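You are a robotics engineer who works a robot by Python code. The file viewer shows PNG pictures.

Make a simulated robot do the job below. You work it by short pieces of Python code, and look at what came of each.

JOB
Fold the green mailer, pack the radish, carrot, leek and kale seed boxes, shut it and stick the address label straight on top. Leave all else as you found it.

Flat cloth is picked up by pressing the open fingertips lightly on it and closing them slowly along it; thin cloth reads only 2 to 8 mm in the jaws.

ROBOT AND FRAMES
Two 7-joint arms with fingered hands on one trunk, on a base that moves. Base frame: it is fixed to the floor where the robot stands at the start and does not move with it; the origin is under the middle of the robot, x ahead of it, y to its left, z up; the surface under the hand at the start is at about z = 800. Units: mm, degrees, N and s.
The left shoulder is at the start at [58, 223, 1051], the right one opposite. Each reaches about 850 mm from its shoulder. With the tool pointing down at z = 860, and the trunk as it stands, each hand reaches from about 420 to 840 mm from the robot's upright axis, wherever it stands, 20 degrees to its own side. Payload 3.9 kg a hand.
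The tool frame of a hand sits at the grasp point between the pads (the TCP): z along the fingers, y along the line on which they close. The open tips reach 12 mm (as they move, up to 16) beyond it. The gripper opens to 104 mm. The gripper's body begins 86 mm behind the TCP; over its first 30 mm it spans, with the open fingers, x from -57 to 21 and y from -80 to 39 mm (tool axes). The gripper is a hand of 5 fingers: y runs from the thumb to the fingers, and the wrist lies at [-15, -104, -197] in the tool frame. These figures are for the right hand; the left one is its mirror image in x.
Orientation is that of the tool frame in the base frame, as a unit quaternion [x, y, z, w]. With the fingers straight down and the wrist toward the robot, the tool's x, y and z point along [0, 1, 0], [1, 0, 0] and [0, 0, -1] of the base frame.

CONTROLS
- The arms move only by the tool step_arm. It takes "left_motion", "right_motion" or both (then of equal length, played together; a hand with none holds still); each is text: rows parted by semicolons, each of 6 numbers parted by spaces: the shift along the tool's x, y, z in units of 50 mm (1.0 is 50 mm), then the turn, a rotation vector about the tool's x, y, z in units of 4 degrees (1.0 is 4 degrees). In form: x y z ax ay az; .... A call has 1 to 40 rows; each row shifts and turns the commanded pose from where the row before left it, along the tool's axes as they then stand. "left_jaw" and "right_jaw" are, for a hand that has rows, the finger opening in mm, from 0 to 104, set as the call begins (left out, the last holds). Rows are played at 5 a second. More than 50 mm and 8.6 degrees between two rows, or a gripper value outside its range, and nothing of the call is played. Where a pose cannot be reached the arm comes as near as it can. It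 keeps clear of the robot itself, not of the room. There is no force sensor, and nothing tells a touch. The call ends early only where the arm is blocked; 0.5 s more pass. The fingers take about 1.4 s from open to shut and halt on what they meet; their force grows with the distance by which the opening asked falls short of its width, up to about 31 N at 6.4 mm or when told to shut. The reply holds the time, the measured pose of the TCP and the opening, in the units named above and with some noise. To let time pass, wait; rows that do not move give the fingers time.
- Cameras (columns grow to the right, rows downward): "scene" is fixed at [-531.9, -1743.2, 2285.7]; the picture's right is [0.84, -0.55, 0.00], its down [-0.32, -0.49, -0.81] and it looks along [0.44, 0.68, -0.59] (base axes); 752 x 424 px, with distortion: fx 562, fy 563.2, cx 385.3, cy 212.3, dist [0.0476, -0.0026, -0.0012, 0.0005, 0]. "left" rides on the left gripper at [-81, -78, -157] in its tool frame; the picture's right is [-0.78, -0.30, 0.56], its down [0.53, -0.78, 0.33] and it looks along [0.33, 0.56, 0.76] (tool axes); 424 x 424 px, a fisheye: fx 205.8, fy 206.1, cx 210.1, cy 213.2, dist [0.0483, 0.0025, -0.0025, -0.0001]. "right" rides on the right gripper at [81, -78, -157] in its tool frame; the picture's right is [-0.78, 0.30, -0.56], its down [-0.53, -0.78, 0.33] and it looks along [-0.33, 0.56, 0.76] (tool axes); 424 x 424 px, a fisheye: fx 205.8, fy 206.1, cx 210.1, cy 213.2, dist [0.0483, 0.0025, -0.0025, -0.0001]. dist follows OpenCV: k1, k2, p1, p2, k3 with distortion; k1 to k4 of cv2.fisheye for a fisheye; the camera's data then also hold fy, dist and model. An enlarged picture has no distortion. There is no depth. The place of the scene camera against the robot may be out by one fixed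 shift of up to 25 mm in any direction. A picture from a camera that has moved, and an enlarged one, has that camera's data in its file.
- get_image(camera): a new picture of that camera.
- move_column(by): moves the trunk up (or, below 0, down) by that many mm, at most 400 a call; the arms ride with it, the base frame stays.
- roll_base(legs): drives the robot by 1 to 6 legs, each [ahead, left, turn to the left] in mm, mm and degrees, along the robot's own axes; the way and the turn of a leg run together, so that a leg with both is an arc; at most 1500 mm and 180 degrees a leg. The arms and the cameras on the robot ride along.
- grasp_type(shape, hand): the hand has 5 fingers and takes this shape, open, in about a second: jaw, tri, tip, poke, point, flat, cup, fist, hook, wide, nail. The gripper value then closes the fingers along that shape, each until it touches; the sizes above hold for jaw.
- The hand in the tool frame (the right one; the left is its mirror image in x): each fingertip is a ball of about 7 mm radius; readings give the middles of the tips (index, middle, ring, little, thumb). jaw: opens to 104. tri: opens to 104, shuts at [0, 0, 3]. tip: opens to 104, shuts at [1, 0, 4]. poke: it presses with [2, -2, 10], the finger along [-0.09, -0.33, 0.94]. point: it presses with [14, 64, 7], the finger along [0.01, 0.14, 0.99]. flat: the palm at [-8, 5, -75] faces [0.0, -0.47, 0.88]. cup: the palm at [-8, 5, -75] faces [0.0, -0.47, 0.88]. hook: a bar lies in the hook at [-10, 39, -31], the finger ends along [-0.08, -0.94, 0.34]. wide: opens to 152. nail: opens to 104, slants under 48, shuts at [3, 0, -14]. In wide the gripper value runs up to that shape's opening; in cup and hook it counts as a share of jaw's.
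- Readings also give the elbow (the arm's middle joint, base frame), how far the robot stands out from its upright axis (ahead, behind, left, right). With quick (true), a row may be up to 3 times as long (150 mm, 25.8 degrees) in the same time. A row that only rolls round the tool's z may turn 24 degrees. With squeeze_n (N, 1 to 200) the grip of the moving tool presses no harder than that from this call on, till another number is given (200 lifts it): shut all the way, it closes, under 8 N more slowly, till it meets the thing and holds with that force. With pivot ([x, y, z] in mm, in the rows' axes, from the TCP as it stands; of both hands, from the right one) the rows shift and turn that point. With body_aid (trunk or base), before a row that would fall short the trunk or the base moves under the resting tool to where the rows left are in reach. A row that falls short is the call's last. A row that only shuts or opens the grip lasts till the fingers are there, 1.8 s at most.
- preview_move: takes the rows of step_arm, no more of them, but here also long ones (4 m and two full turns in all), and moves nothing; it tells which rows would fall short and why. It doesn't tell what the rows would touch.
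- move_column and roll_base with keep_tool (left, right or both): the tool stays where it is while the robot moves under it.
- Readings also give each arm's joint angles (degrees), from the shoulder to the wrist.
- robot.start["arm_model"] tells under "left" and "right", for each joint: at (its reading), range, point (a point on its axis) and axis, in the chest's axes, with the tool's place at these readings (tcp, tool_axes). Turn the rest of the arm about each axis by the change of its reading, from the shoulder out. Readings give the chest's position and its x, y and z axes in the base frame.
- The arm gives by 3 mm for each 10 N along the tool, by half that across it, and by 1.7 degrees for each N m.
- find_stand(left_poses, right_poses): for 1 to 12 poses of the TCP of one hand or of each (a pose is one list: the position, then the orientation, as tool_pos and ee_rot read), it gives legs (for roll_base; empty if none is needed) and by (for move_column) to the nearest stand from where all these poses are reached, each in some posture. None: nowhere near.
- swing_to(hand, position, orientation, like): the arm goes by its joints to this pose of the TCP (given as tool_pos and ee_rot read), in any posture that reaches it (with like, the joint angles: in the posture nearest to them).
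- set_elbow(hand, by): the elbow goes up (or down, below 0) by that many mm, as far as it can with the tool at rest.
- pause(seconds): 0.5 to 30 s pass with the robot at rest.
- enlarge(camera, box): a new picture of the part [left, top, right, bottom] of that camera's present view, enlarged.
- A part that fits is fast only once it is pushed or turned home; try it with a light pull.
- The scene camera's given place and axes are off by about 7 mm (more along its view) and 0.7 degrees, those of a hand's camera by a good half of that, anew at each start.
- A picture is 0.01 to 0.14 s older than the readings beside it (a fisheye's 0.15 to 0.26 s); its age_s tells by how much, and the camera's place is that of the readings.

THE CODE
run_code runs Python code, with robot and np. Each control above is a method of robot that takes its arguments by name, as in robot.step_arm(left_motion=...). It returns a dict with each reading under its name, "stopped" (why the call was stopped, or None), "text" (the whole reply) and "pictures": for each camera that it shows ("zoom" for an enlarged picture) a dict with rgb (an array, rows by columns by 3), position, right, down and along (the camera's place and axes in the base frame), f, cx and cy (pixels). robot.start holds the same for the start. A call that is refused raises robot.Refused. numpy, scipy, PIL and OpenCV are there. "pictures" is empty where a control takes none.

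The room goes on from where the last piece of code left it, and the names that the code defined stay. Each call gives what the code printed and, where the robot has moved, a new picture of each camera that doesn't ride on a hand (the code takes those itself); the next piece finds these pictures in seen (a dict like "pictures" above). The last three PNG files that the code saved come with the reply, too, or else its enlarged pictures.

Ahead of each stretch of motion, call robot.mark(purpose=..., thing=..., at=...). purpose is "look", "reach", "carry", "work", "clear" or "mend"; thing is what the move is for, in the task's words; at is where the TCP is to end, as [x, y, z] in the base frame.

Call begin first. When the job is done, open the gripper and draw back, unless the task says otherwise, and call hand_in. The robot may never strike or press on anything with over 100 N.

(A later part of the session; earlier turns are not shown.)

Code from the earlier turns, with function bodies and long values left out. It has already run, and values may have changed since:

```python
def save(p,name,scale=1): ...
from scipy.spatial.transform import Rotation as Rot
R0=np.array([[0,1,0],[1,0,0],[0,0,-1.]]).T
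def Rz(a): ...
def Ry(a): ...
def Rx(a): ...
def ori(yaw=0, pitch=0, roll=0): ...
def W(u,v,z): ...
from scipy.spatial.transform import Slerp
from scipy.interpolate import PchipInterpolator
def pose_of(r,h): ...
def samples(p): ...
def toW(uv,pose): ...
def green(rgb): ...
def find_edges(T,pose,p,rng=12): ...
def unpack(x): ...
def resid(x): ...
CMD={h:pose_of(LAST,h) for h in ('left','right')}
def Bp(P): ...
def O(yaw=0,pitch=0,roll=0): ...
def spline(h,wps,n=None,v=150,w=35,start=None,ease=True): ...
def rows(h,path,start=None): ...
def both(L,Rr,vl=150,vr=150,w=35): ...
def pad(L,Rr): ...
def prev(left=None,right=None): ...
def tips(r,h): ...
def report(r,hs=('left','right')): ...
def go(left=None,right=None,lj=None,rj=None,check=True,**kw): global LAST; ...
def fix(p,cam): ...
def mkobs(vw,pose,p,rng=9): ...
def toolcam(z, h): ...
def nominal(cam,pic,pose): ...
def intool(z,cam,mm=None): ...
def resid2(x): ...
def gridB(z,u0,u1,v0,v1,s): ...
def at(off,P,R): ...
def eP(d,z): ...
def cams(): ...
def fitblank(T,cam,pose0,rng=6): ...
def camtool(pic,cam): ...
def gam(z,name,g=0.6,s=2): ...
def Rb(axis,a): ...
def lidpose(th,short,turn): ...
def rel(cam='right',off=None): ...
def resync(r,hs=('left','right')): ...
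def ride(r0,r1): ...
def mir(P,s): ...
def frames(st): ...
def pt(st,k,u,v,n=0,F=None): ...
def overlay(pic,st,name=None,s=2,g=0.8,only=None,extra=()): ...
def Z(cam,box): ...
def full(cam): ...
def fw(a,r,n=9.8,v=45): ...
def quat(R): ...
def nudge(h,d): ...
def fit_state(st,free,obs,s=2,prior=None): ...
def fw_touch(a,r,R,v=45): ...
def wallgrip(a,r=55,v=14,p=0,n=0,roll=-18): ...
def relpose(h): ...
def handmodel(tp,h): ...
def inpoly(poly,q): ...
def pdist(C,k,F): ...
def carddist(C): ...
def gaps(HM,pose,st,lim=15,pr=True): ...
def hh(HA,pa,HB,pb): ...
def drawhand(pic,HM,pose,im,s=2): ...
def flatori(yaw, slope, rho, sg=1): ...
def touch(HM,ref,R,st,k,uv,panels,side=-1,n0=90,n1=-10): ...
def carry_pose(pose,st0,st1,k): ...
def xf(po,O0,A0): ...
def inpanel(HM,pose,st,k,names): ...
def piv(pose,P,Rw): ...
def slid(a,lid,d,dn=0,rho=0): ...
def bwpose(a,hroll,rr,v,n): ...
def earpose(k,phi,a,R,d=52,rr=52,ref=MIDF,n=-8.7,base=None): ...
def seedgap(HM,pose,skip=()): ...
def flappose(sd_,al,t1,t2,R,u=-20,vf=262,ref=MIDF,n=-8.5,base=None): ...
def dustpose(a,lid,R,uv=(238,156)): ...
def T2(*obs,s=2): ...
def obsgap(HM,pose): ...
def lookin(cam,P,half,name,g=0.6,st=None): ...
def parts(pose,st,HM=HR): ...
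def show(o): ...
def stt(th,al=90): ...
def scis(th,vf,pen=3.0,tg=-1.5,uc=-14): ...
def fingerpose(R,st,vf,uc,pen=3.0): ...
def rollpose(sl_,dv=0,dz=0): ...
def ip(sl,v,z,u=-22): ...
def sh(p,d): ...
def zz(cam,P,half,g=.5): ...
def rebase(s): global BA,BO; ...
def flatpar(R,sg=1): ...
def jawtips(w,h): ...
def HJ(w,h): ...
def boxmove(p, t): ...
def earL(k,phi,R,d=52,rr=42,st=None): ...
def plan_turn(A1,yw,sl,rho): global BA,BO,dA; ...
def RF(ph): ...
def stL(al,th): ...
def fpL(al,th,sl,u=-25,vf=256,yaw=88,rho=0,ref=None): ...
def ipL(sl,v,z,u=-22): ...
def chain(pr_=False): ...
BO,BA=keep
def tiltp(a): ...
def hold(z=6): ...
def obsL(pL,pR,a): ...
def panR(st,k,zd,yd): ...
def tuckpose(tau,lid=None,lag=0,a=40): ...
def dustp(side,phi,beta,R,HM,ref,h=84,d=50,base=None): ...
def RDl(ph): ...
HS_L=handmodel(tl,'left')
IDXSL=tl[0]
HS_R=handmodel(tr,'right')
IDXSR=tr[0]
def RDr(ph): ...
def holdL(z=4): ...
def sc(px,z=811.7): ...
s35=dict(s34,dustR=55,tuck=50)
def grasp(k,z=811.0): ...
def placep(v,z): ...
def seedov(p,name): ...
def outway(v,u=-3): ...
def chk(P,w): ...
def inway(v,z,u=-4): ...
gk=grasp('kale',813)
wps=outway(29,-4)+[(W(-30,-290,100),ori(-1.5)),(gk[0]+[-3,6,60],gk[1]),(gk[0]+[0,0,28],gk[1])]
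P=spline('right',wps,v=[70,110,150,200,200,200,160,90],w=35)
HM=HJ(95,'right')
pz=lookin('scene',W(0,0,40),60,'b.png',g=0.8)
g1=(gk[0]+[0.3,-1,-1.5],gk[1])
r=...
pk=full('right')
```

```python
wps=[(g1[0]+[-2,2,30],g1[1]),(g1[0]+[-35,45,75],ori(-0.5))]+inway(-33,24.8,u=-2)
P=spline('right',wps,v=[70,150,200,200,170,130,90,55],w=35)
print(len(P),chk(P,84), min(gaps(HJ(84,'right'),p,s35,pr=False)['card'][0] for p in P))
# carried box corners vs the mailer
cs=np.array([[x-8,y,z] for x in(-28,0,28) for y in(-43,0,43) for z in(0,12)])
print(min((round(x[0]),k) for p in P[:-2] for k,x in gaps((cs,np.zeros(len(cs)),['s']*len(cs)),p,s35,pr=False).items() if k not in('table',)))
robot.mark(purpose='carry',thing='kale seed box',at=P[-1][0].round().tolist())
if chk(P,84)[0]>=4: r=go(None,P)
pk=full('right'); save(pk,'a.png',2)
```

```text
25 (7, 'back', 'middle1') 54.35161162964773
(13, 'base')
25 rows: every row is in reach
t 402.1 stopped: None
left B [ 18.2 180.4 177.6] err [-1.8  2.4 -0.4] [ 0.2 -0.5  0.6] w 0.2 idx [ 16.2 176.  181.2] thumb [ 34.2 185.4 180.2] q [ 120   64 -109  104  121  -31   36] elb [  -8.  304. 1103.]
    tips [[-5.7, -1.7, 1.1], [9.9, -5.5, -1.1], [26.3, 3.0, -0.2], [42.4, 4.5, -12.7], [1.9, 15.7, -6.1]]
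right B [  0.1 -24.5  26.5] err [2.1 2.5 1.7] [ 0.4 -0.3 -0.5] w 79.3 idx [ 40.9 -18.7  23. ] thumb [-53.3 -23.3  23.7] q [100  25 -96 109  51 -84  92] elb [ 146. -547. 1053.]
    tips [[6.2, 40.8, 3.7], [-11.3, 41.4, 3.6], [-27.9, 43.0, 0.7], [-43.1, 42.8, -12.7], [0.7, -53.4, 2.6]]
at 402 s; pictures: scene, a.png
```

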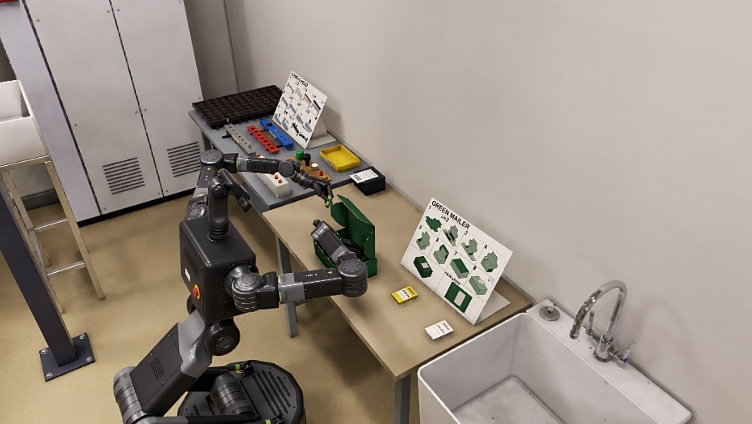

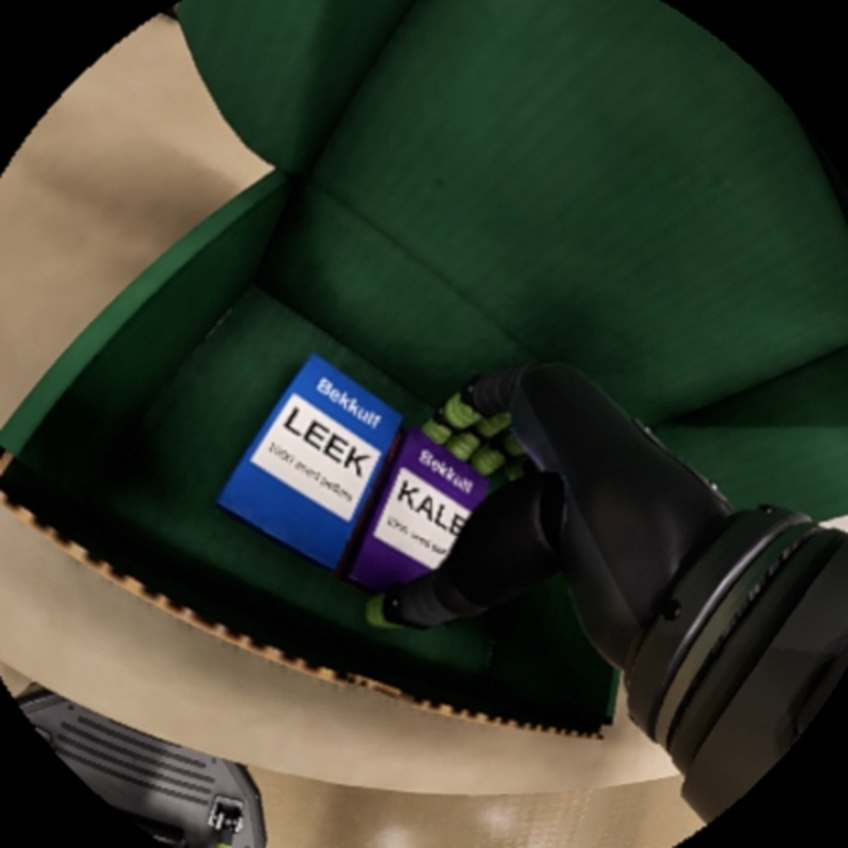

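```python
print(IDXSL,IDXSR)
def dp(side,phi,beta,pitch,roll=55,h=110,d=42,yaw=0,base=None):
    sg=-1 if side=='L' else 1
    R=Rz(BA)@Ry(-pitch)@Rz(sg*yaw)@Rx(sg*roll)@R0
    return dustp(side,phi,beta,R,HS_L if side=='L' else HS_R,IDXSL if side=='L' else IDXSR,h=h,d=d,base=base or s35)
for roll in (50,60):
  for phi,beta,pitch in ((60,4,0),(80,5,0),(103,6,0),(103,20,5),(103,40,15),(103,50,20),(103,58,25)):
    for side in 'LR':
        st,p=dp(side,phi,beta,pitch,roll)
        print(roll,side,phi,beta,Bp(p[0]).round(),end=''); gaps(HS_L if side=='L' else HS_R,p,st,lim=14)
```

```text
[-3.3  1.9  2.5] [6.3 1.  2.8]
50 L 60 4 [ 37. 140. 189.]    dustL -0 index3[268, 150, -9]
50 R 60 4 [  38. -142.  187.]    dustR -0 index3[268, -150, -9]
50 L 80 5 [ 27. 127. 188.]    dustL -0 index3[268, 150, -9]
50 R 80 5 [  28. -130.  186.]    dustR -0 index3[268, -150, -9]
50 L 103 6 [ 22. 111. 187.]    dustL -0 index3[268, 150, -9]
50 R 103 6 [  23. -113.  185.]    dustR -0 index3[268, -150, -9]
50 L 103 20 [ -1. 111. 171.]    dustL -0 index3[268, 150, -9]
50 R 103 20 [  -0. -113.  169.]    dustR -0 index3[268, -150, -9]
50 L 103 40 [-27. 111. 138.]    dustL -0 index3[268, 150, -8]
50 R 103 40 [ -25. -113.  136.]    dustR -0 index3[268, -150, -8]
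50 L 103 50 [-35. 111. 119.]    dustL -0 index3[268, 150, -9], outL 11 ring3[-25, 218, -7], topL 11 ring3[-25, 193, -19]
50 R 103 50 [ -33. -113.  118.]    dustR -0 index3[268, -150, -9], outR 10 ring3[-23, -216, -10], topR 10 ring3[-23, -190, -16]
50 L 103 58 [-39. 111. 103.]    efL 3 middle3[-164, 167, 0], dustL -0 index3[268, 150, -9], outL -0 ring3[-28, 203, -7], topL -0 ring3[-28, 192, -4], inL 2 middle3[-34, 197, 2]
50 R 103 58 [ -37. -113.  102.]    efR 7 ring3[-154, -174, -15], dustR -0 index3[268, -150, -8], outR 2 ring3[-26, -201, -10], topR 2 ring3[-26, -190, -1], inR 4 middle3[-27, -195, 3]
60 L 60 4 [ 37. 140. 189.]    dustL -0 index3[268, 150, -9]
60 R 60 4 [  38. -142.  186.]    dustR -0 index3[268, -150, -9]
60 L 80 5 [ 27. 127. 187.]    dustL -0 index3[268, 150, -9]
60 R 80 5 [  28. -129.  185.]    dustR -0 index3[268, -150, -9]
60 L 103 6 [ 22. 110. 186.]    dustL -0 index3[268, 150, -9]
60 R 103 6 [  23. -112.  184.]    dustR -0 index3[268, -150, -8]
60 L 103 20 [ -1. 110. 170.]    dustL -0 index3[268, 150, -9]
60 R 103 20 [  -0. -112.  167.]    dustR -0 index3[268, -150, -9]
60 L 103 40 [-27. 110. 138.]    dustL -0 index3[268, 150, -8]
60 R 103 40 [ -25. -112.  135.]    dustR -0 index3[268, -150, -8]
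60 L 103 50 [-35. 110. 119.]    efL 13 ring3[-168, 177, -8], dustL -0 index3[268, 150, -9], outL 7 ring3[-24, 215, -3], topL 7 ring3[-24, 196, -16], inL 10 ring3[-24, 192, 11]
60 R 103 50 [ -33. -112.  117.]    efR 12 ring3[-165, -179, -10], dustR -0 index3[268, -150, -9], outR 5 ring3[-22, -212, -5], topR 5 ring3[-22, -194, -12], inR 9 ring3[-22, -195, 13]
60 L 103 58 [-39. 110. 103.]    efL 1 ring3[-153, 173, -8], dustL -0 index3[268, 150, -9], outL -5 ring3[-26, 200, -4], topL -5 ring3[-26, 196, 0], inL 0 middle3[-33, 198, 0]
60 R 103 58 [ -37. -112.  101.]    efR 2 ring3[-150, -175, -10], dustR -0 index3[268, -150, -9], outR -3 ring3[-24, -197, -6], topR -2 ring3[-24, -194, 3], inR 2 middle3[-26, -196, 1]
at 402 s; pictures: none, as the robot has not moved
```

```python
for roll,yaw,h,d in ((40,0,114,40),(42,15,114,40),(45,-15,114,40)):
  for phi,beta,pitch in ((103,6,0),(103,40,15),(103,57,25)):
    ps={}
    for side in 'LR':
        st,p=dp(side,phi,beta,pitch,roll,h=h,d=d,yaw=yaw); ps[side]=p
        print(roll,yaw,side,phi,beta,Bp(p[0]).round(),end=''); gaps(HS_L if side=='L' else HS_R,p,st,lim=14)
    print('   hh',hh(HS_L,ps['L'],HS_R,ps['R']))
```

```text
40 0 L 103 6 [ 24. 111. 192.]    dustL -0 index3[272, 148, -9]
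40 0 R 103 6 [  25. -114.  190.]    dustR -0 index3[272, -148, -9]
   hh (199, 'index3', 'index3')
40 0 L 103 40 [-28. 111. 143.]    lid 12 index1[288, 127, 12], dustL -0 index3[272, 148, -9]
40 0 R 103 40 [ -27. -114.  142.]    dustR -0 index3[272, -148, -9]
   hh (199, 'index3', 'index3')
40 0 L 103 57 [-41. 111. 110.]    lid 11 index1[285, 127, 10], efL 10 middle3[-172, 165, -2], dustL -0 index3[272, 148, -8], outL 8 ring3[-31, 213, -11], topL 8 ring3[-31, 189, -13], inL 10 middle3[-37, 189, 5]
40 0 R 103 57 [ -40. -114.  109.]    lid 13 index1[285, -129, 11], efR 14 middle3[-173, -172, -3], dustR -0 index3[272, -148, -8], outR 9 ring3[-29, -211, -14], topR 9 ring3[-29, -185, -11], inR 12 middle3[-30, -187, 6]
   hh (199, 'index3', 'index3')
42 15 L 103 6 [ 25. 111. 192.]    lid 10 index1[296, 122, 14], dustL -0 index3[272, 148, -9]
42 15 R 103 6 [  27. -114.  190.]    lid 8 middle2[273, -124, 5], dustR -0 index3[272, -148, -8]
   hh (199, 'index3', 'index3')
42 15 L 103 40 [-27. 111. 143.]    lid 6 index1[286, 122, 8], dustL -0 index3[272, 148, -9]
42 15 R 103 40 [ -25. -114.  142.]    lid 8 middle2[261, -124, 7], dustR -0 index3[272, -148, -9]
   hh (199, 'index3', 'index3')
42 15 L 103 57 [-40. 111. 110.]    lid 5 index1[282, 122, 6], efL 11 middle3[-172, 168, -2], dustL -0 index3[272, 148, -8], outL 9 ring3[-25, 215, -9], topL 9 ring3[-25, 190, -15], inL 10 middle3[-34, 189, 4]
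42 15 R 103 57 [ -38. -114.  109.]    lid 8 index1[282, -124, 7], dustR -0 index3[272, -148, -8], outR 9 ring3[-23, -213, -12], topR 9 ring3[-23, -188, -13], inR 12 middle3[-27, -187, 3]
   hh (199, 'index3', 'index3')
45 -15 L 103 6 [ 23. 110. 191.]    dustL -0 index3[272, 148, -9]
45 -15 R 103 6 [  23. -113.  190.]    dustR -0 index3[272, -148, -8]
   hh (199, 'index3', 'index3')
45 -15 L 103 40 [-29. 110. 143.]    dustL -0 index3[272, 148, -9]
45 -15 R 103 40 [ -28. -113.  141.]    dustR -0 index3[272, -148, -9]
   hh (199, 'index3', 'index3')
45 -15 L 103 57 [-42. 110. 109.]    efL 8 ring3[-162, 165, -14], dustL -0 index3[272, 148, -8], outL 4 ring3[-36, 208, -9], topL 4 ring3[-36, 191, -9], inL 7 middle3[-38, 191, 3]
45 -15 R 103 57 [ -41. -113.  107.]    efR 10 ring3[-159, -166, -17], dustR -0 index3[272, -148, -8], outR 5 ring3[-35, -206, -12], topR 5 ring3[-35, -188, -6], inR 10 middle3[-32, -189, 6]
   hh (199, 'index3', 'index3')
at 402 s; pictures: none, as the robot has not moved
```

```python
def dq(side,phi,beta,pitch,base=None,h=114,d=40): return dp(side,phi,beta,pitch,40,h=h,d=d,base=base)
_,pR=dq('R',60,3.5,0); wR=sh(pR,[-2,-20,2])
ow=outway(-33,-2)
wps=ow[:3]+[(W(-68,-120,135),O(0,0,8)),(W(-42,-182,170),O(0,0,25)),(W(15,-180,190),O(0,0,38)),wR]
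P=spline('right',wps,v=[70,110,150,180,180,150,90],w=35)
k=7
print(len(P),[Bp(p[0]).round().tolist() for p in P[k-1:k+1]])
for i,p in enumerate(P):
    w_=95 if i<k else max(0,95-(i-k)*0.2*36)
    g=gaps(HJ(w_,'right'),p,s35,pr=False); m=min((round(x[0]),kk,x[1]) for kk,x in g.items() if kk not in('base','table'))
    g2=gaps(HJ(95,'right'),p,s35,pr=False); m2=min((round(x[0]),kk,x[1]) for kk,x in g2.items() if kk not in('base','table'))
    print(i,Bp(p[0]).round(),round(w_),m,m2)
prev(None,P)
```

```text
17 [[-48.0, -42.0, 114.0], [-61.0, -66.0, 123.0]]
0 [ -2. -27.  27.] 95 (6, 'back', 'middle1') (6, 'back', 'middle1')
1 [ -2. -27.  33.] 95 (6, 'back', 'middle1') (6, 'back', 'middle1')
2 [ -2. -27.  45.] 95 (6, 'back', 'middle1') (6, 'back', 'middle1')
3 [ -3. -27.  62.] 95 (7, 'lid', 'middle1') (7, 'lid', 'middle1')
4 [ -8. -27.  84.] 95 (10, 'lid', 'middle1') (10, 'lid', 'middle1')
5 [-19. -29. 102.] 95 (10, 'front', 'thumb3') (10, 'front', 'thumb3')
6 [-48. -42. 114.] 95 (25, 'front', 'thumb3') (25, 'front', 'thumb3')
7 [-61. -66. 123.] 95 (27, 'dustR', 'little2') (27, 'dustR', 'little2')
8 [ -68. -105.  131.] 88 (11, 'dustR', 'ring1') (10, 'dustR', 'ring1')
9 [ -65. -138.  142.] 81 (11, 'dustR', 'middle1') (9, 'dustR', 'middle2')
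10 [ -55. -170.  158.] 73 (22, 'dustR', 'index2') (17, 'dustR', 'index3')
11 [ -40. -182.  171.] 66 (28, 'dustR', 'index3') (27, 'dustR', 'index3')
12 [ -11. -181.  183.] 59 (29, 'dustR', 'index3') (37, 'dustR', 'index3')
13 [  17. -180.  190.] 52 (37, 'dustR', 'thumb3') (49, 'dustR', 'index3')
14 [  31. -172.  194.] 45 (22, 'dustR', 'thumb3') (37, 'dustR', 'thumb3')
15 [  37. -164.  195.] 37 (13, 'dustR', 'thumb3') (27, 'dustR', 'thumb3')
16 [  38. -162.  195.] 30 (11, 'dustR', 'thumb3') (24, 'dustR', 'thumb3')
17 rows: every row is in reach
at 402 s; pictures: scene
```

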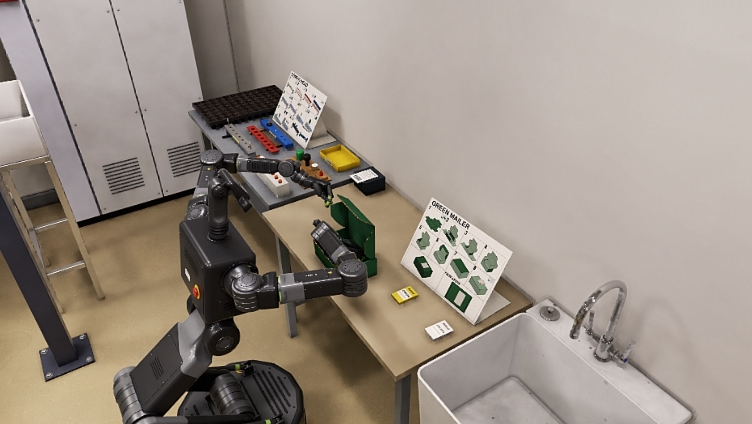

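```python
robot.mark(purpose='clear',thing='kale seed box',at=ow[1][0].round().tolist())
P1=[CMD['right']]*4+spline('right',ow[:2],v=[80,110])
r=go(None,P1,rj=95)
_,pL=dq('L',51,3.5,0); wL=sh(pL,[0,18,2])
wps=[ow[2],(W(-74,-120,135),O(0,0,8)),(W(-46,-184,170),O(0,0,25)),(W(15,-180,190),O(0,0,38)),wR]
P=spline('right',wps,v=[130,160,160,130,80],w=35)
PL=spline('left',[wL],n=len(P))
print(min(gaps(HS_L,p,s35,pr=False)['dustL'][0] for p in PL))
robot.mark(purpose='reach',thing='dust flaps of the mailer lid',at=wR[0].round().tolist())
r=go(PL,P,rj=0,squeeze_n=200)
pS=lookin('scene',W(0,0,90),60,'a.png',g=0.8,st=s35)
pl=full('left'); pr_=full('right'); overlay(pl,s35,'b.png'); overlay(pr_,s35,'c.png')
```

```text
9 rows: every row is in reach
t 405.7 stopped: None
left B [ 18.2 180.3 177.5] err [-1.8  2.3 -0.5] [ 0.2 -0.3  0.7] w 0.2 idx [ 16.2 175.9 181.1] thumb [ 34.2 185.3 180.1] q [ 120   64 -109  104  121  -31   36] elb [  -8.  304. 1103.]
    tips [[-5.7, -1.7, 1.1], [9.9, -5.5, -1.1], [26.3, 3.0, -0.2], [42.4, 4.5, -12.7], [1.9, 15.7, -6.1]]
right B [-12.7 -26.8  97. ] err [0.3 1.2 0. ] [ 0.4 -0.3 -0.5] w 94.9 idx [ 41.4 -21.8  93.7] thumb [-69.  -26.8  93.5] q [106  26 -90 112  60 -89  89] elb [ 140. -551. 1090.]
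    tips [[5.5, 54.1, 3.6], [-11.0, 53.7, 4.3], [-28.3, 54.5, -0.1], [-43.1, 52.9, -17.1], [-0.5, -56.3, 3.3]]
14.417796576386532
14 rows: every row is in reach
t 409.8 stopped: None
left B [ 44.2 162.7 197.6] err [0.4 1.  0.7] [ 0.1 -0.1  0.4] w 0.2 idx [ 42.5 157.6 200.4] thumb [ 59.9 168.1 201.1] q [ 131   55 -116  102  108  -35   53] elb [  16.  279. 1150.]
    tips [[-5.7, -1.7, 1.1], [9.9, -5.5, -1.1], [26.3, 3.0, -0.2], [42.4, 4.5, -12.7], [1.9, 15.7, -6.1]]
right B [  38.4 -163.4  195.3] err [ 0.3 -1.7  0.4] [ 0.4 -0.2 -0.6] w 0.1 idx [  42.8 -157.4  195.6] thumb [  35.4 -162.2  193.5] q [100  63 -75 110  86 -53  66] elb [   7. -711. 1056.]
    tips [[4.8, 4.3, 3.7], [-10.9, 2.6, 3.1], [-26.4, 3.4, -0.2], [-42.7, 42.2, -11.7], [-0.3, -3.0, 2.1]]
at 410 s; pictures: scene, a.png, b.png, c.png
```

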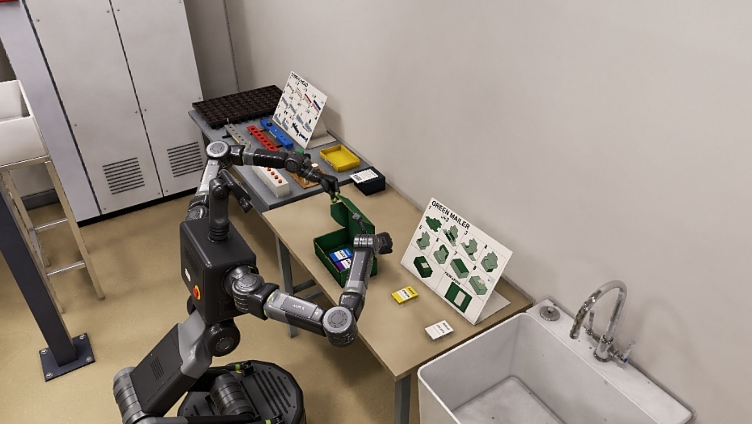

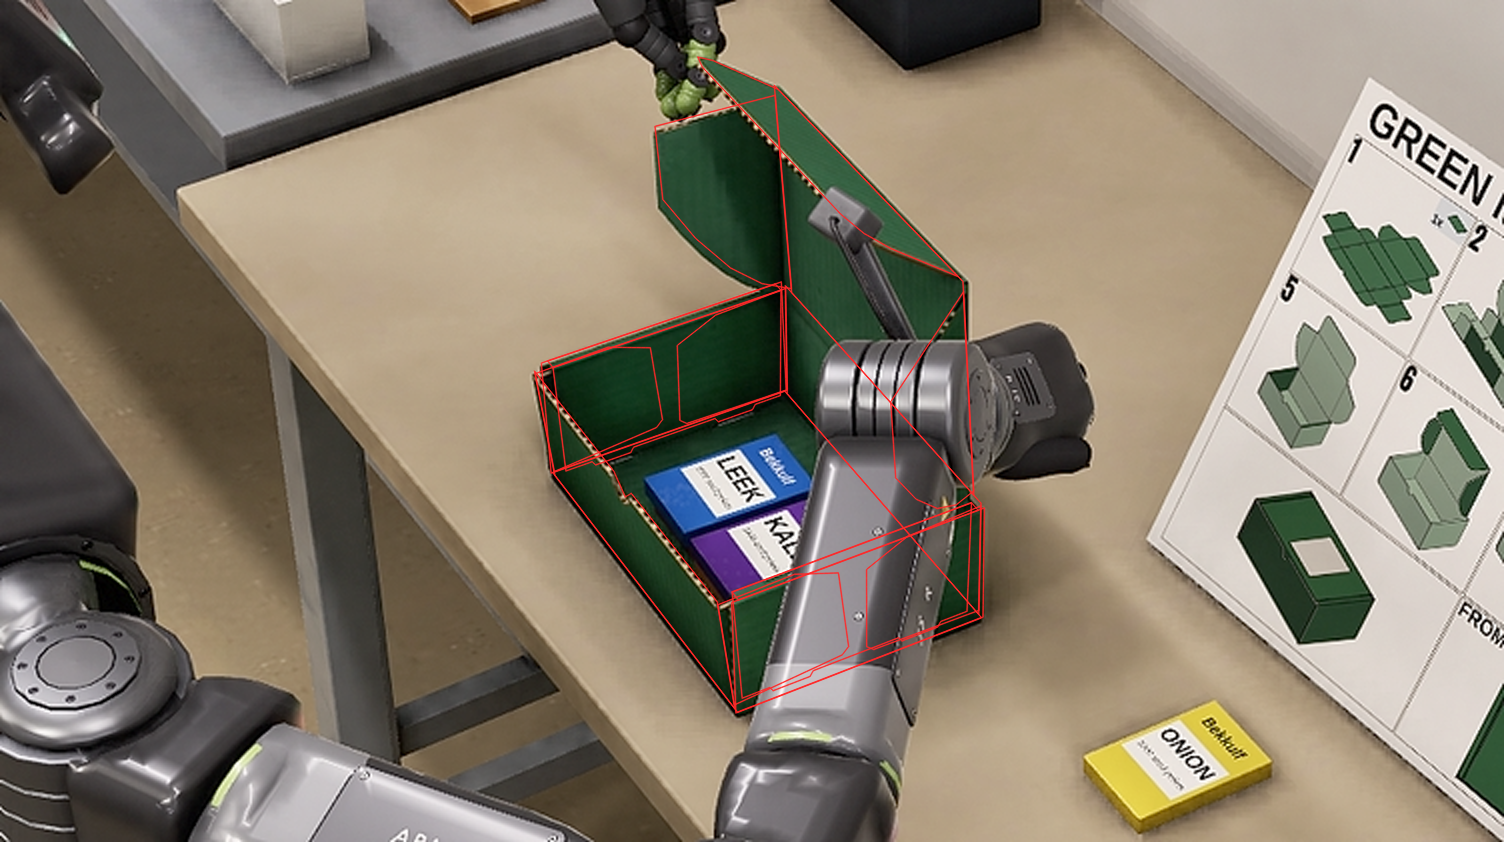

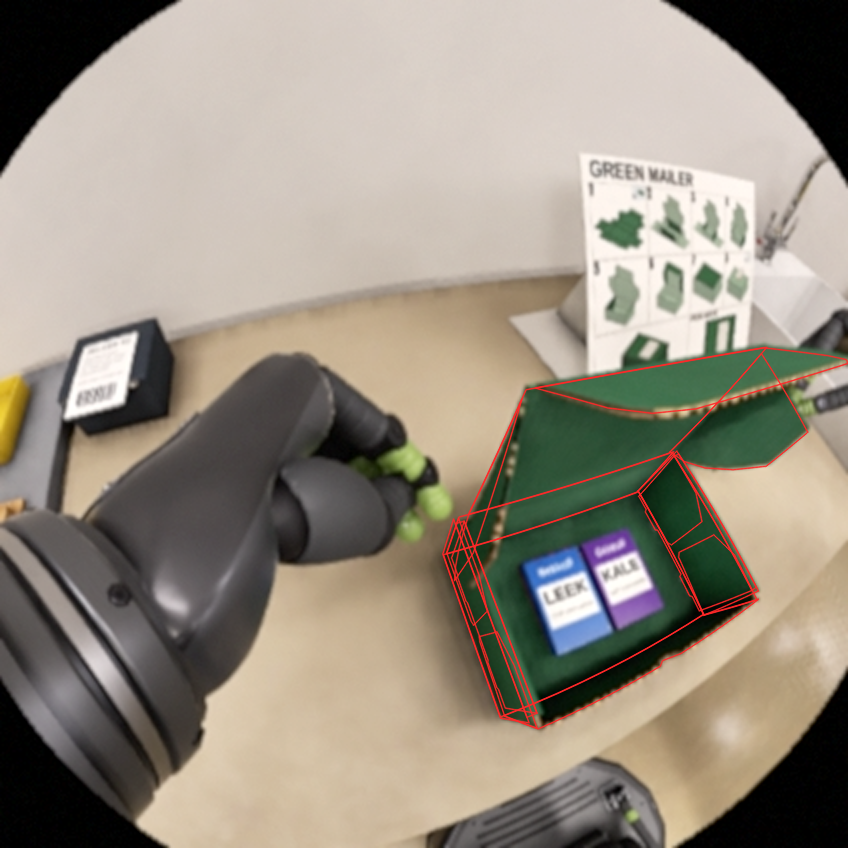

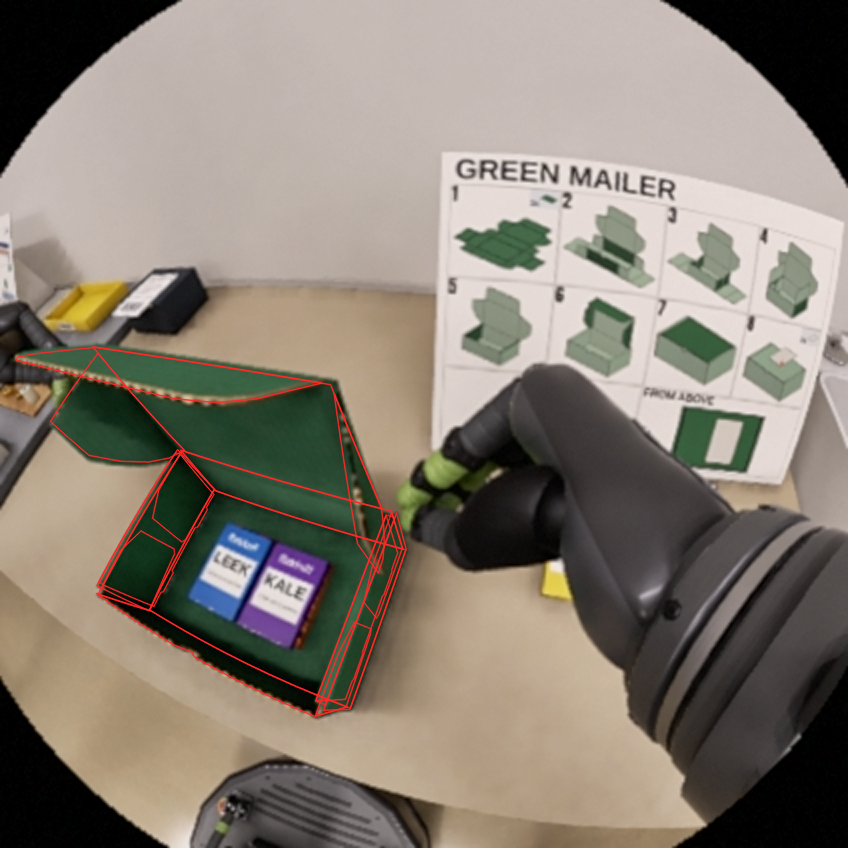

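```python
TR=np.array(r['right_fingertips']); HS_R=handmodel(TR,'right'); IDXSR=TR[0]
sched=[(52,61,3.5),(64,72,3.5),(77,83,4),(90,93,5),(102,103,6)]
KL=[dq('L',a,b_,0)[1] for a,c,b_ in sched]; KR=[dq('R',c,b_,0)[1] for a,c,b_ in sched]
KL=[sh(p,[0,-0.7,-0.5]) for p in KL]; KR=[sh(p,[-0.5,0.5,-0.5]) for p in KR]
def sync(h,K,per):
    S=[CMD[h]]+K; T=np.r_[0,np.cumsum(per)]; t=np.arange(1,T[-1]+1)
    P=PchipInterpolator(T,np.array([k[0] for k in S]))(t); R=Slerp(T,Rot.from_matrix(np.array([k[1] for k in S])))(t).as_matrix(); return list(zip(P,R))
PL=sync('left',KL,[3,2,2,2,3]); PR=sync('right',KR,[3,2,2,2,3])
for phi,beta,pitch in ((103,6,0),(103,30,14),(103,57,30)):
    for side in 'LR':
        st,p=dq(side,phi,beta,pitch); print(side,phi,beta,Bp(p[0]).round(),end=''); gaps(HS_L if side=='L' else HS_R,p,st,lim=16)
robot.mark(purpose='work',thing='dust flaps of the mailer lid',at=PR[-1][0].round().tolist())
r=go(PL,PR)
s36=dict(s35,dustL=102,dustR=103,lid=7)
pS=lookin('scene',W(0,0,90),60,'a.png',g=0.8,st=s36)
pl=full('left'); pr_=full('right'); overlay(pl,s36,'b.png'); overlay(pr_,s36,'c.png')
```

```text
L 103 6 [ 24. 111. 192.]    dustL -0 index3[272, 148, -9]
R 103 6 [  22. -113.  192.]    dustR -0 index3[272, -148, -8]
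L 103 30 [-16. 111. 161.]    lid 14 index1[293, 127, 15], dustL -0 index3[272, 148, -8]
R 103 30 [ -18. -113.  160.]    lid 16 index1[294, -128, 16], dustR -0 index3[272, -148, -8]
L 103 57 [-41. 111. 110.]    lid 12 index1[287, 127, 11], efL 11 middle3[-172, 166, -2], dustL -0 index3[272, 148, -8], outL 9 ring3[-30, 214, -11], topL 9 ring3[-30, 189, -14], inL 10 middle3[-36, 189, 5]
R 103 57 [ -43. -113.  108.]    lid 14 index1[289, -128, 13], efR 11 middle3[-172, -165, -4], dustR -0 index3[272, -148, -8], outR 10 ring3[-32, -212, -13], topR 10 ring3[-32, -187, -13], inR 11 middle3[-36, -189, 7]
12 rows: every row is in reach
t 412.7 stopped: None
left B [ 22.  112.4 193.3] err [-2.   1.2  2. ] [ 0.1 -0.1  0.4] w 0.2 idx [ 17.9 108.1 197.5] thumb [ 40.9 119.  197.8] q [ 133   51 -119  108   96  -31   71] elb [  29.  261. 1170.]
    tips [[-5.9, -4.1, -0.5], [11.5, -6.7, -1.7], [26.3, 3.0, -0.2], [42.2, 5.3, -12.0], [2.1, 19.0, -7.6]]
right B [  20.8 -113.   192.1] err [-0.2 -0.4  0.9] [ 0.4 -0.2 -0.6] w 0.1 idx [  24.4 -106.   193.2] thumb [  21.3 -113.9  192.1] q [100  58 -76 114  77 -54  78] elb [  28. -699. 1060.]
    tips [[6.0, 3.5, 3.7], [-9.4, 1.9, 3.0], [-26.4, 3.4, -0.2], [-43.0, 38.3, -12.2], [-0.7, 0.5, -0.6]]
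at 413 s; pictures: scene, a.png, b.png, c.png
```

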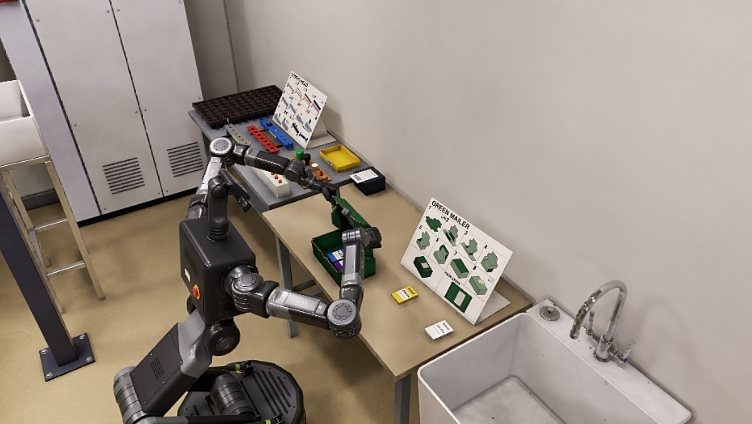

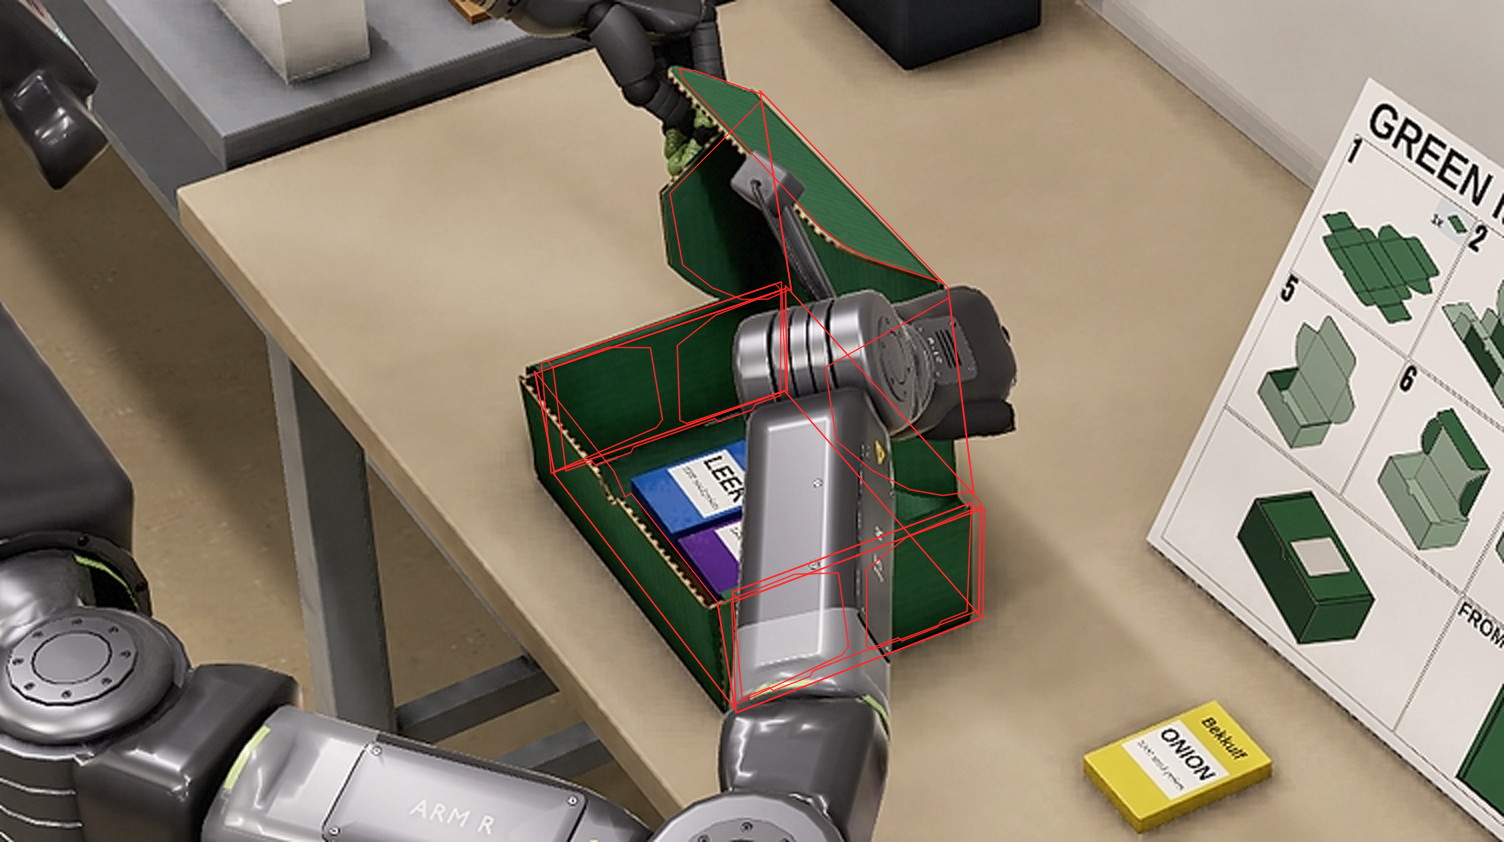

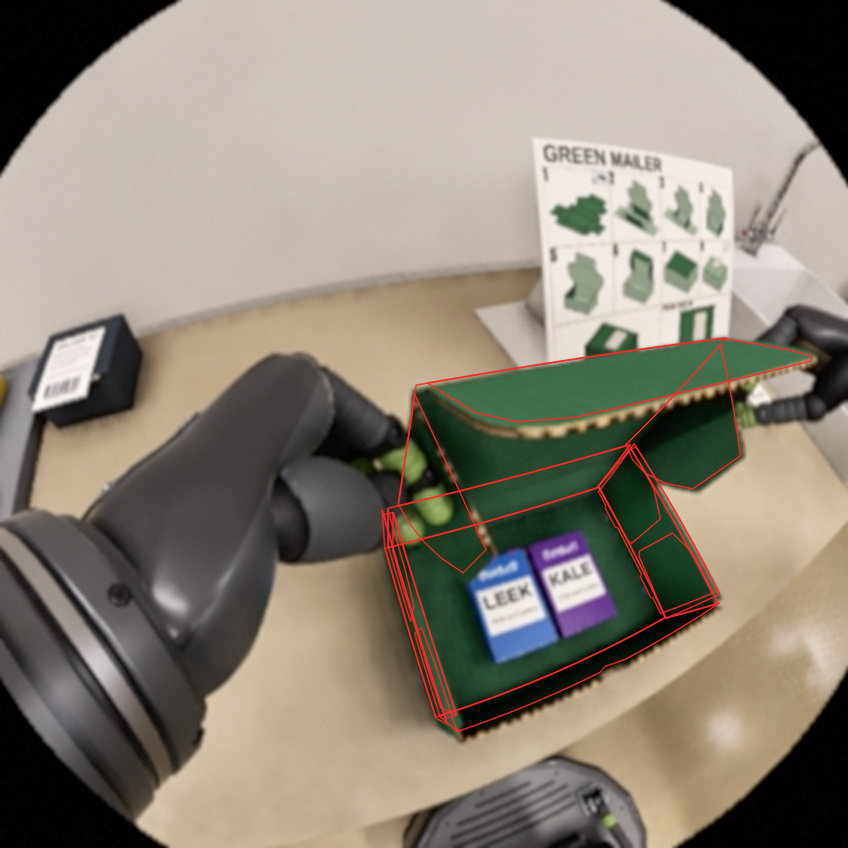

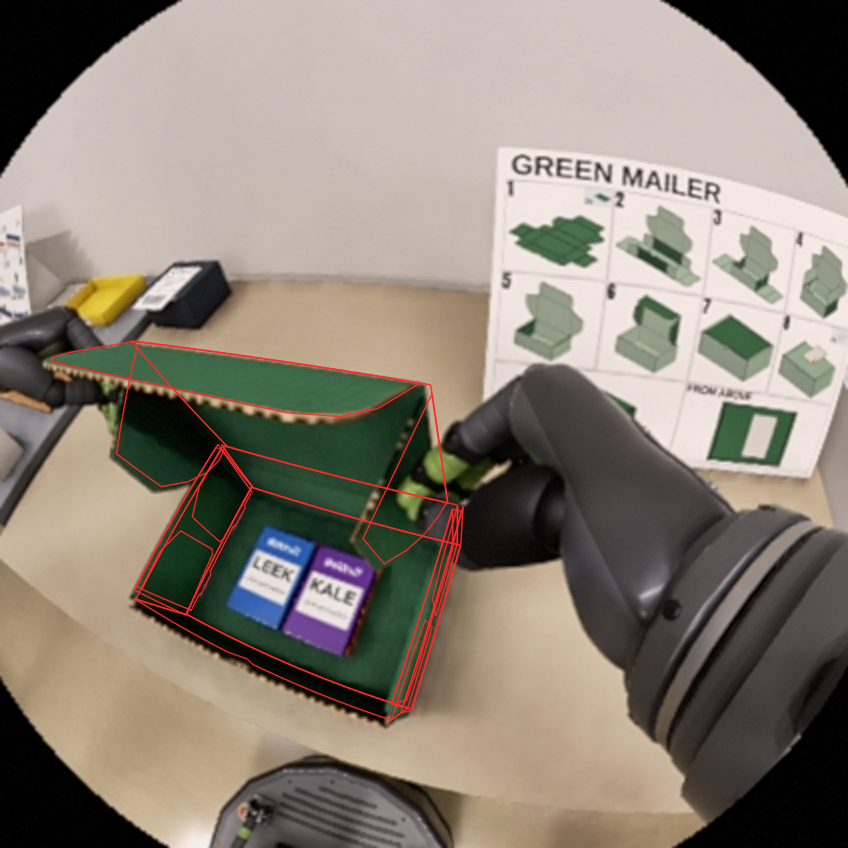

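```python
obs=[(pS,'front',(-158,115.6),(521,378)),(pS,'base',(-77,118.7),(536,476)),
(pl,'front',(-158,115.6),(463,741)),(pl,'front',(-158,-115.6),(718,611)),(pl,'dustR',(276.5,-179.2),(742,457)),(pl,'dustR',(224,-179.2),(696,492)),(pl,'dustL',(276.5,179.2),(497,555)),(pl,'dustL',(224,179.2),(472,580)),
(pr_,'front',(-158,115.6),(131,606)),(pr_,'front',(-158,-115.6),(386,727)),(pr_,'dustL',(276.5,179.2),(111,457)),(pr_,'dustL',(224,179.2),(154,492)),(pr_,'dustR',(276.5,-179.2),(352,540)),(pr_,'lid',(308,-107.7),(424,385))]
s36=fit_state(s36,['du','dv','yaw','lid','dustL','dustR'],obs)
overlay(pS,s36,'a.png'); overlay(pl,s36,'b.png'); overlay(pr_,s36,'c.png')
for h in ('left','right'):
    HM=handmodel(r[h+'_fingertips'],h); gaps(HM,pose_of(r,h),s36)
```

```text
{'du': -7.9, 'dv': 1.4, 'yaw': 0.7, 'lid': 5.0, 'dustL': 104.1, 'dustR': 103.7} res [-0.5 -1.9  0.8 -0.1 -1.7  2.   3.7 -2.   0.3 -0.1 -0.8  0.5 -1.1 -0.1
 -1.1  0.1 -1.6  0.8  0.7  0.6  0.4 -0.1  1.9 -0.2  0.7 -0.4  0.1  0.7]
    lid 12 thumb3[275, 117, 20], dustL 1 index3[276, 150, -9]
    dustR 1 index3[271, -146, -9]
at 413 s; pictures: a.png, b.png, c.png
```

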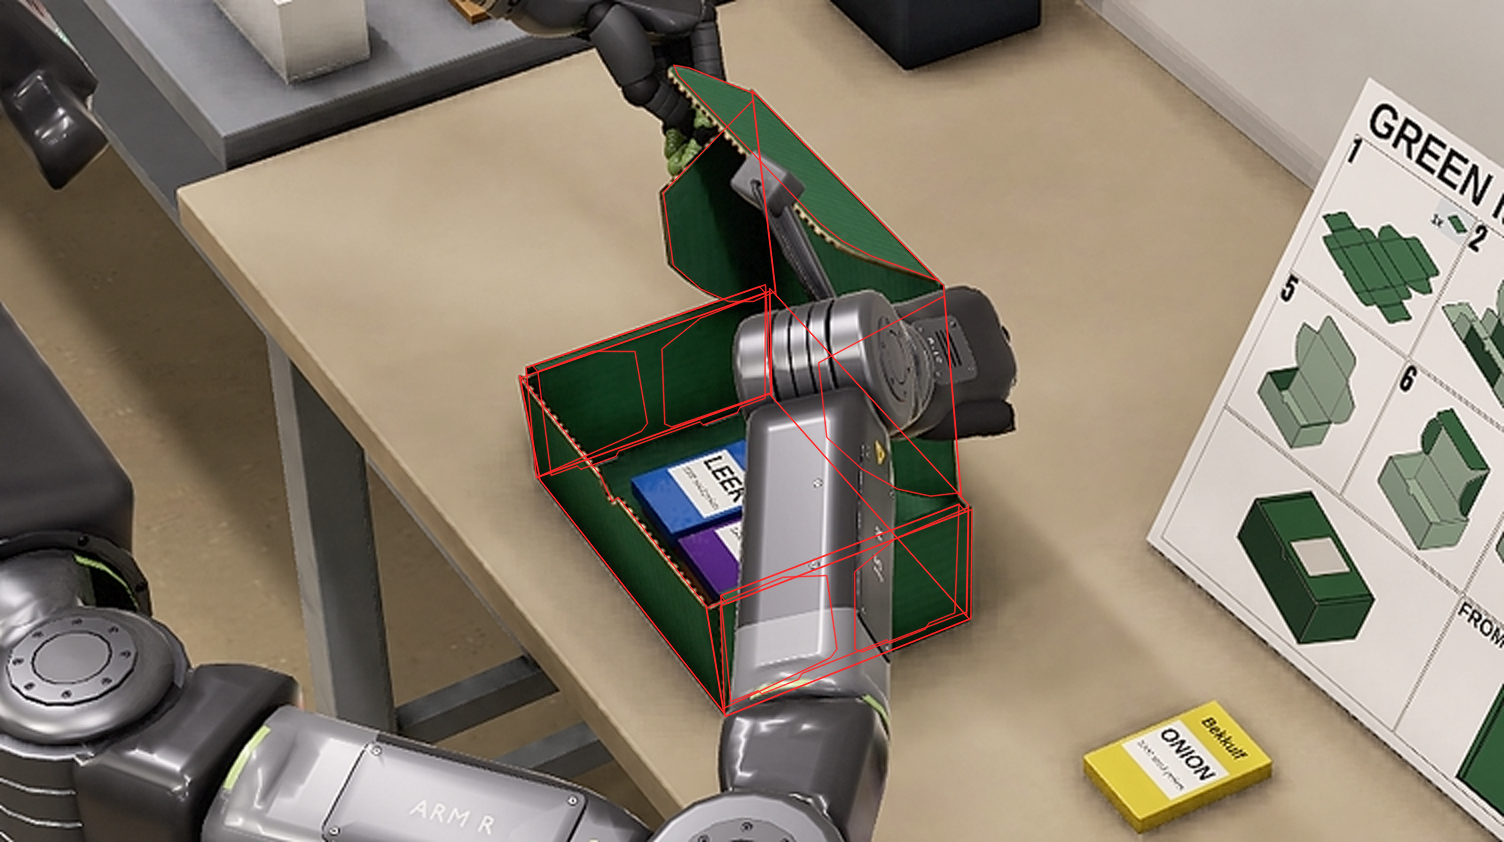

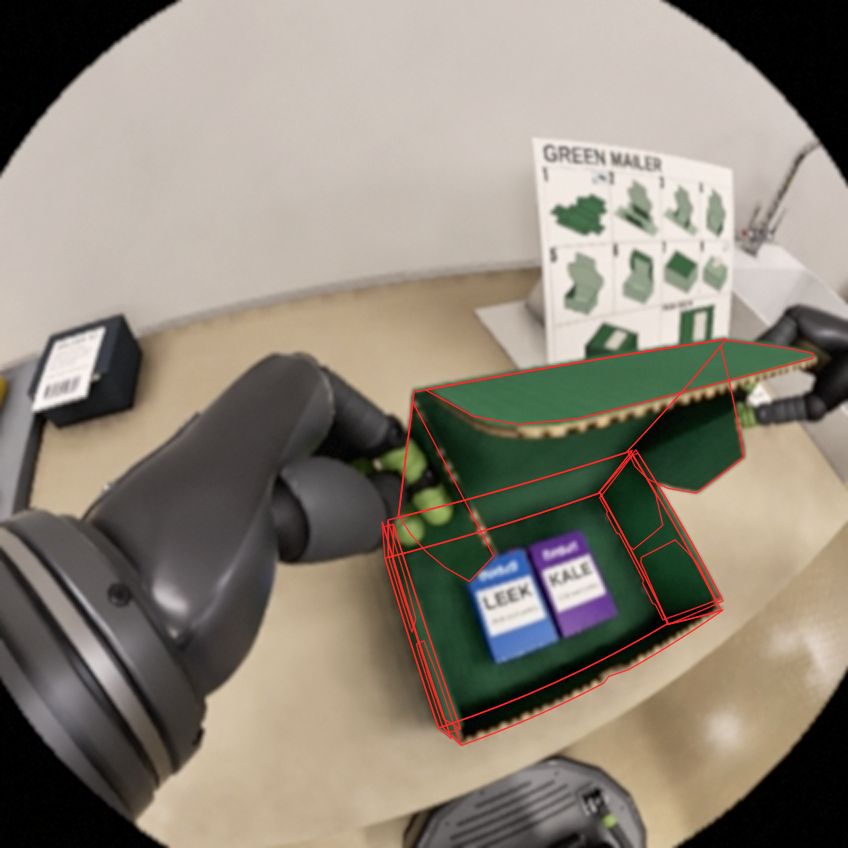

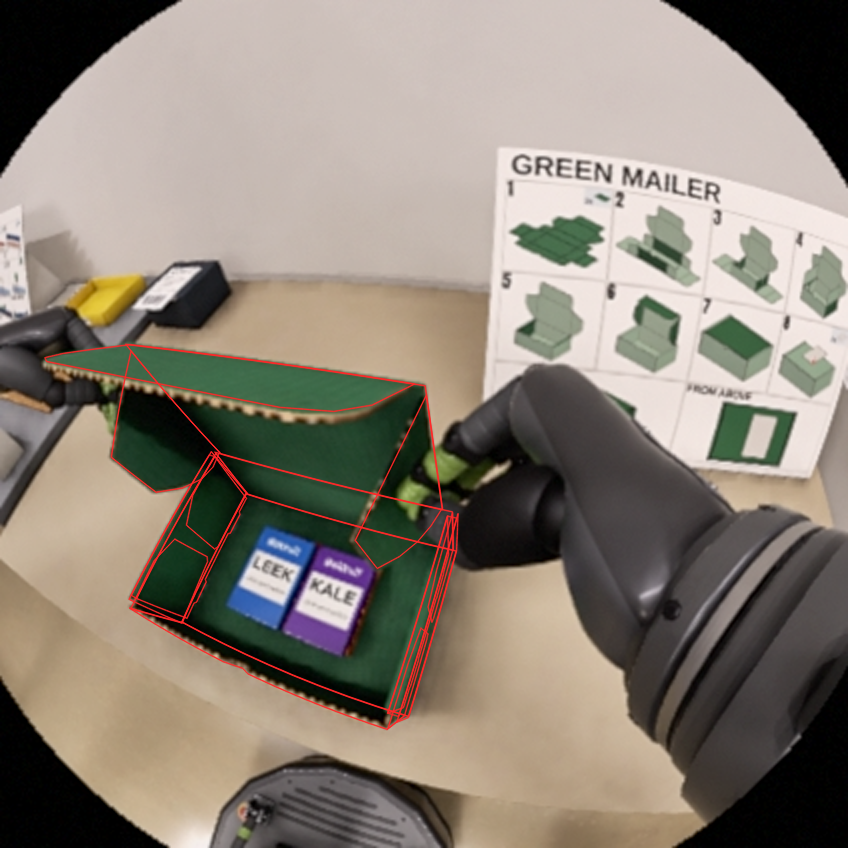

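```python
rebase(s36)
HS_L=handmodel(r['left_fingertips'],'left'); HS_R=handmodel(r['right_fingertips'],'right'); IDXSL=np.array(r['left_fingertips'][0]); IDXSR=np.array(r['right_fingertips'][0])
HG=pt(s36,'lid',158,0,0); print(Bp(HG))
def dragpose(p0,ref,db,kp=0.6):
    Q=Rz(BA)@Ry(-db)@Rz(BA).T; Qh=Rz(BA)@Ry(-db*kp)@Rz(BA).T
    c=p0[0]+p0[1]@ref; c=HG+Q@(c-HG); return at(ref,c,Qh@p0[1])
L0,R0_=CMD['left'],CMD['right']
def ez(n): 
    s=np.arange(1,n+1)/n; a=0.2; vm=1/(1-a); return np.where(s<a,vm*s*s/(2*a),np.where(s>1-a,1-vm*(1-s)**2/(2*a),vm*(s-a/2)))
for db in (26,53):
    st=dict(s36,lid=s36['lid']+db)
    for HM,p0,ref in ((HS_L,L0,IDXSL),(HS_R,R0_,IDXSR)):
        p=dragpose(p0,ref,db); print(db,Bp(p[0]).round(),end=''); gaps(HM,p,st)
PL=[dragpose(L0,IDXSL,26*s) for s in ez(10)]; PR=[dragpose(R0_,IDXSR,26*s) for s in ez(10)]
prev([dragpose(L0,IDXSL,53*s) for s in ez(15)],[dragpose(R0_,IDXSR,53*s) for s in ez(15)])
robot.mark(purpose='work',thing='mailer lid',at=PR[-1][0].round().tolist())
r=go(PL,PR)
s37=dict(s36,lid=s36['lid']+26)
pS=lookin('scene',W(0,0,90),60,'a.png',g=0.8,st=s37)
pl=full('left'); pr_=full('right'); overlay(pl,s37,'b.png'); overlay(pr_,s37,'c.png')
```

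```text
BO [ 297.3 -211.8  799.4] BA -2.02
[ 7.84136449e+01 -4.87759261e-16  8.28876633e+01]
26 [-10. 109. 159.]    lid 10 index1[292, 124, 13], dustL -1 index3[274, 148, -8]
26 [ -15. -114.  159.]    dustR 0 index3[270, -146, -9]
53 [-36. 109. 110.]    lid 9 index1[286, 124, 10], efL 11 middle3[-172, 164, -4], dustL -1 index3[274, 148, -8], outL 9 ring3[-24, 214, -9], topL 9 ring3[-24, 190, -15], inL 11 middle3[-38, 189, 7]
53 [ -40. -114.  108.]    lid 15 index1[288, -129, 12], efR 12 middle3[-173, -168, -4], dustR 0 index3[270, -146, -9], outR 11 middle3[-34, -219, 1], topR 11 middle3[-34, -201, -19], inR 12 middle3[-34, -188, 7]
15 rows: every row is in reach
10 rows: every row is in reach
t 415.2 stopped: None
left B [-11.7 111.1 159.9] err [-1.4  1.7  0.4] [ 0.1 -0.1  0.6] w 0.2 idx [-14.5 106.2 161.8] thumb [  5.5 116.1 171. ] q [ 124   62 -116  127   42  -29  106] elb [   2.  300. 1118.]
    tips [[-5.4, -2.2, 1.1], [10.1, -7.2, -2.2], [26.3, 3.0, -0.2], [42.2, 5.3, -12.0], [0.0, 19.5, -7.9]]
right B [ -16.5 -113.6  158.4] err [-1.4  0.6 -0.1] [ 0.3 -0.  -0.7] w 0.1 idx [ -13.3 -106.8  160.4] thumb [ -16.1 -114.6  158.5] q [ 91  67 -78 133  44 -45  96] elb [ -12. -719. 1034.]
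    tips [[6.0, 3.5, 3.7], [-9.4, 1.9, 3.0], [-26.4, 3.4, -0.2], [-43.0, 38.3, -12.2], [-0.7, 0.5, -0.6]]
at 415 s; pictures: scene, a.png, b.png, c.png
```

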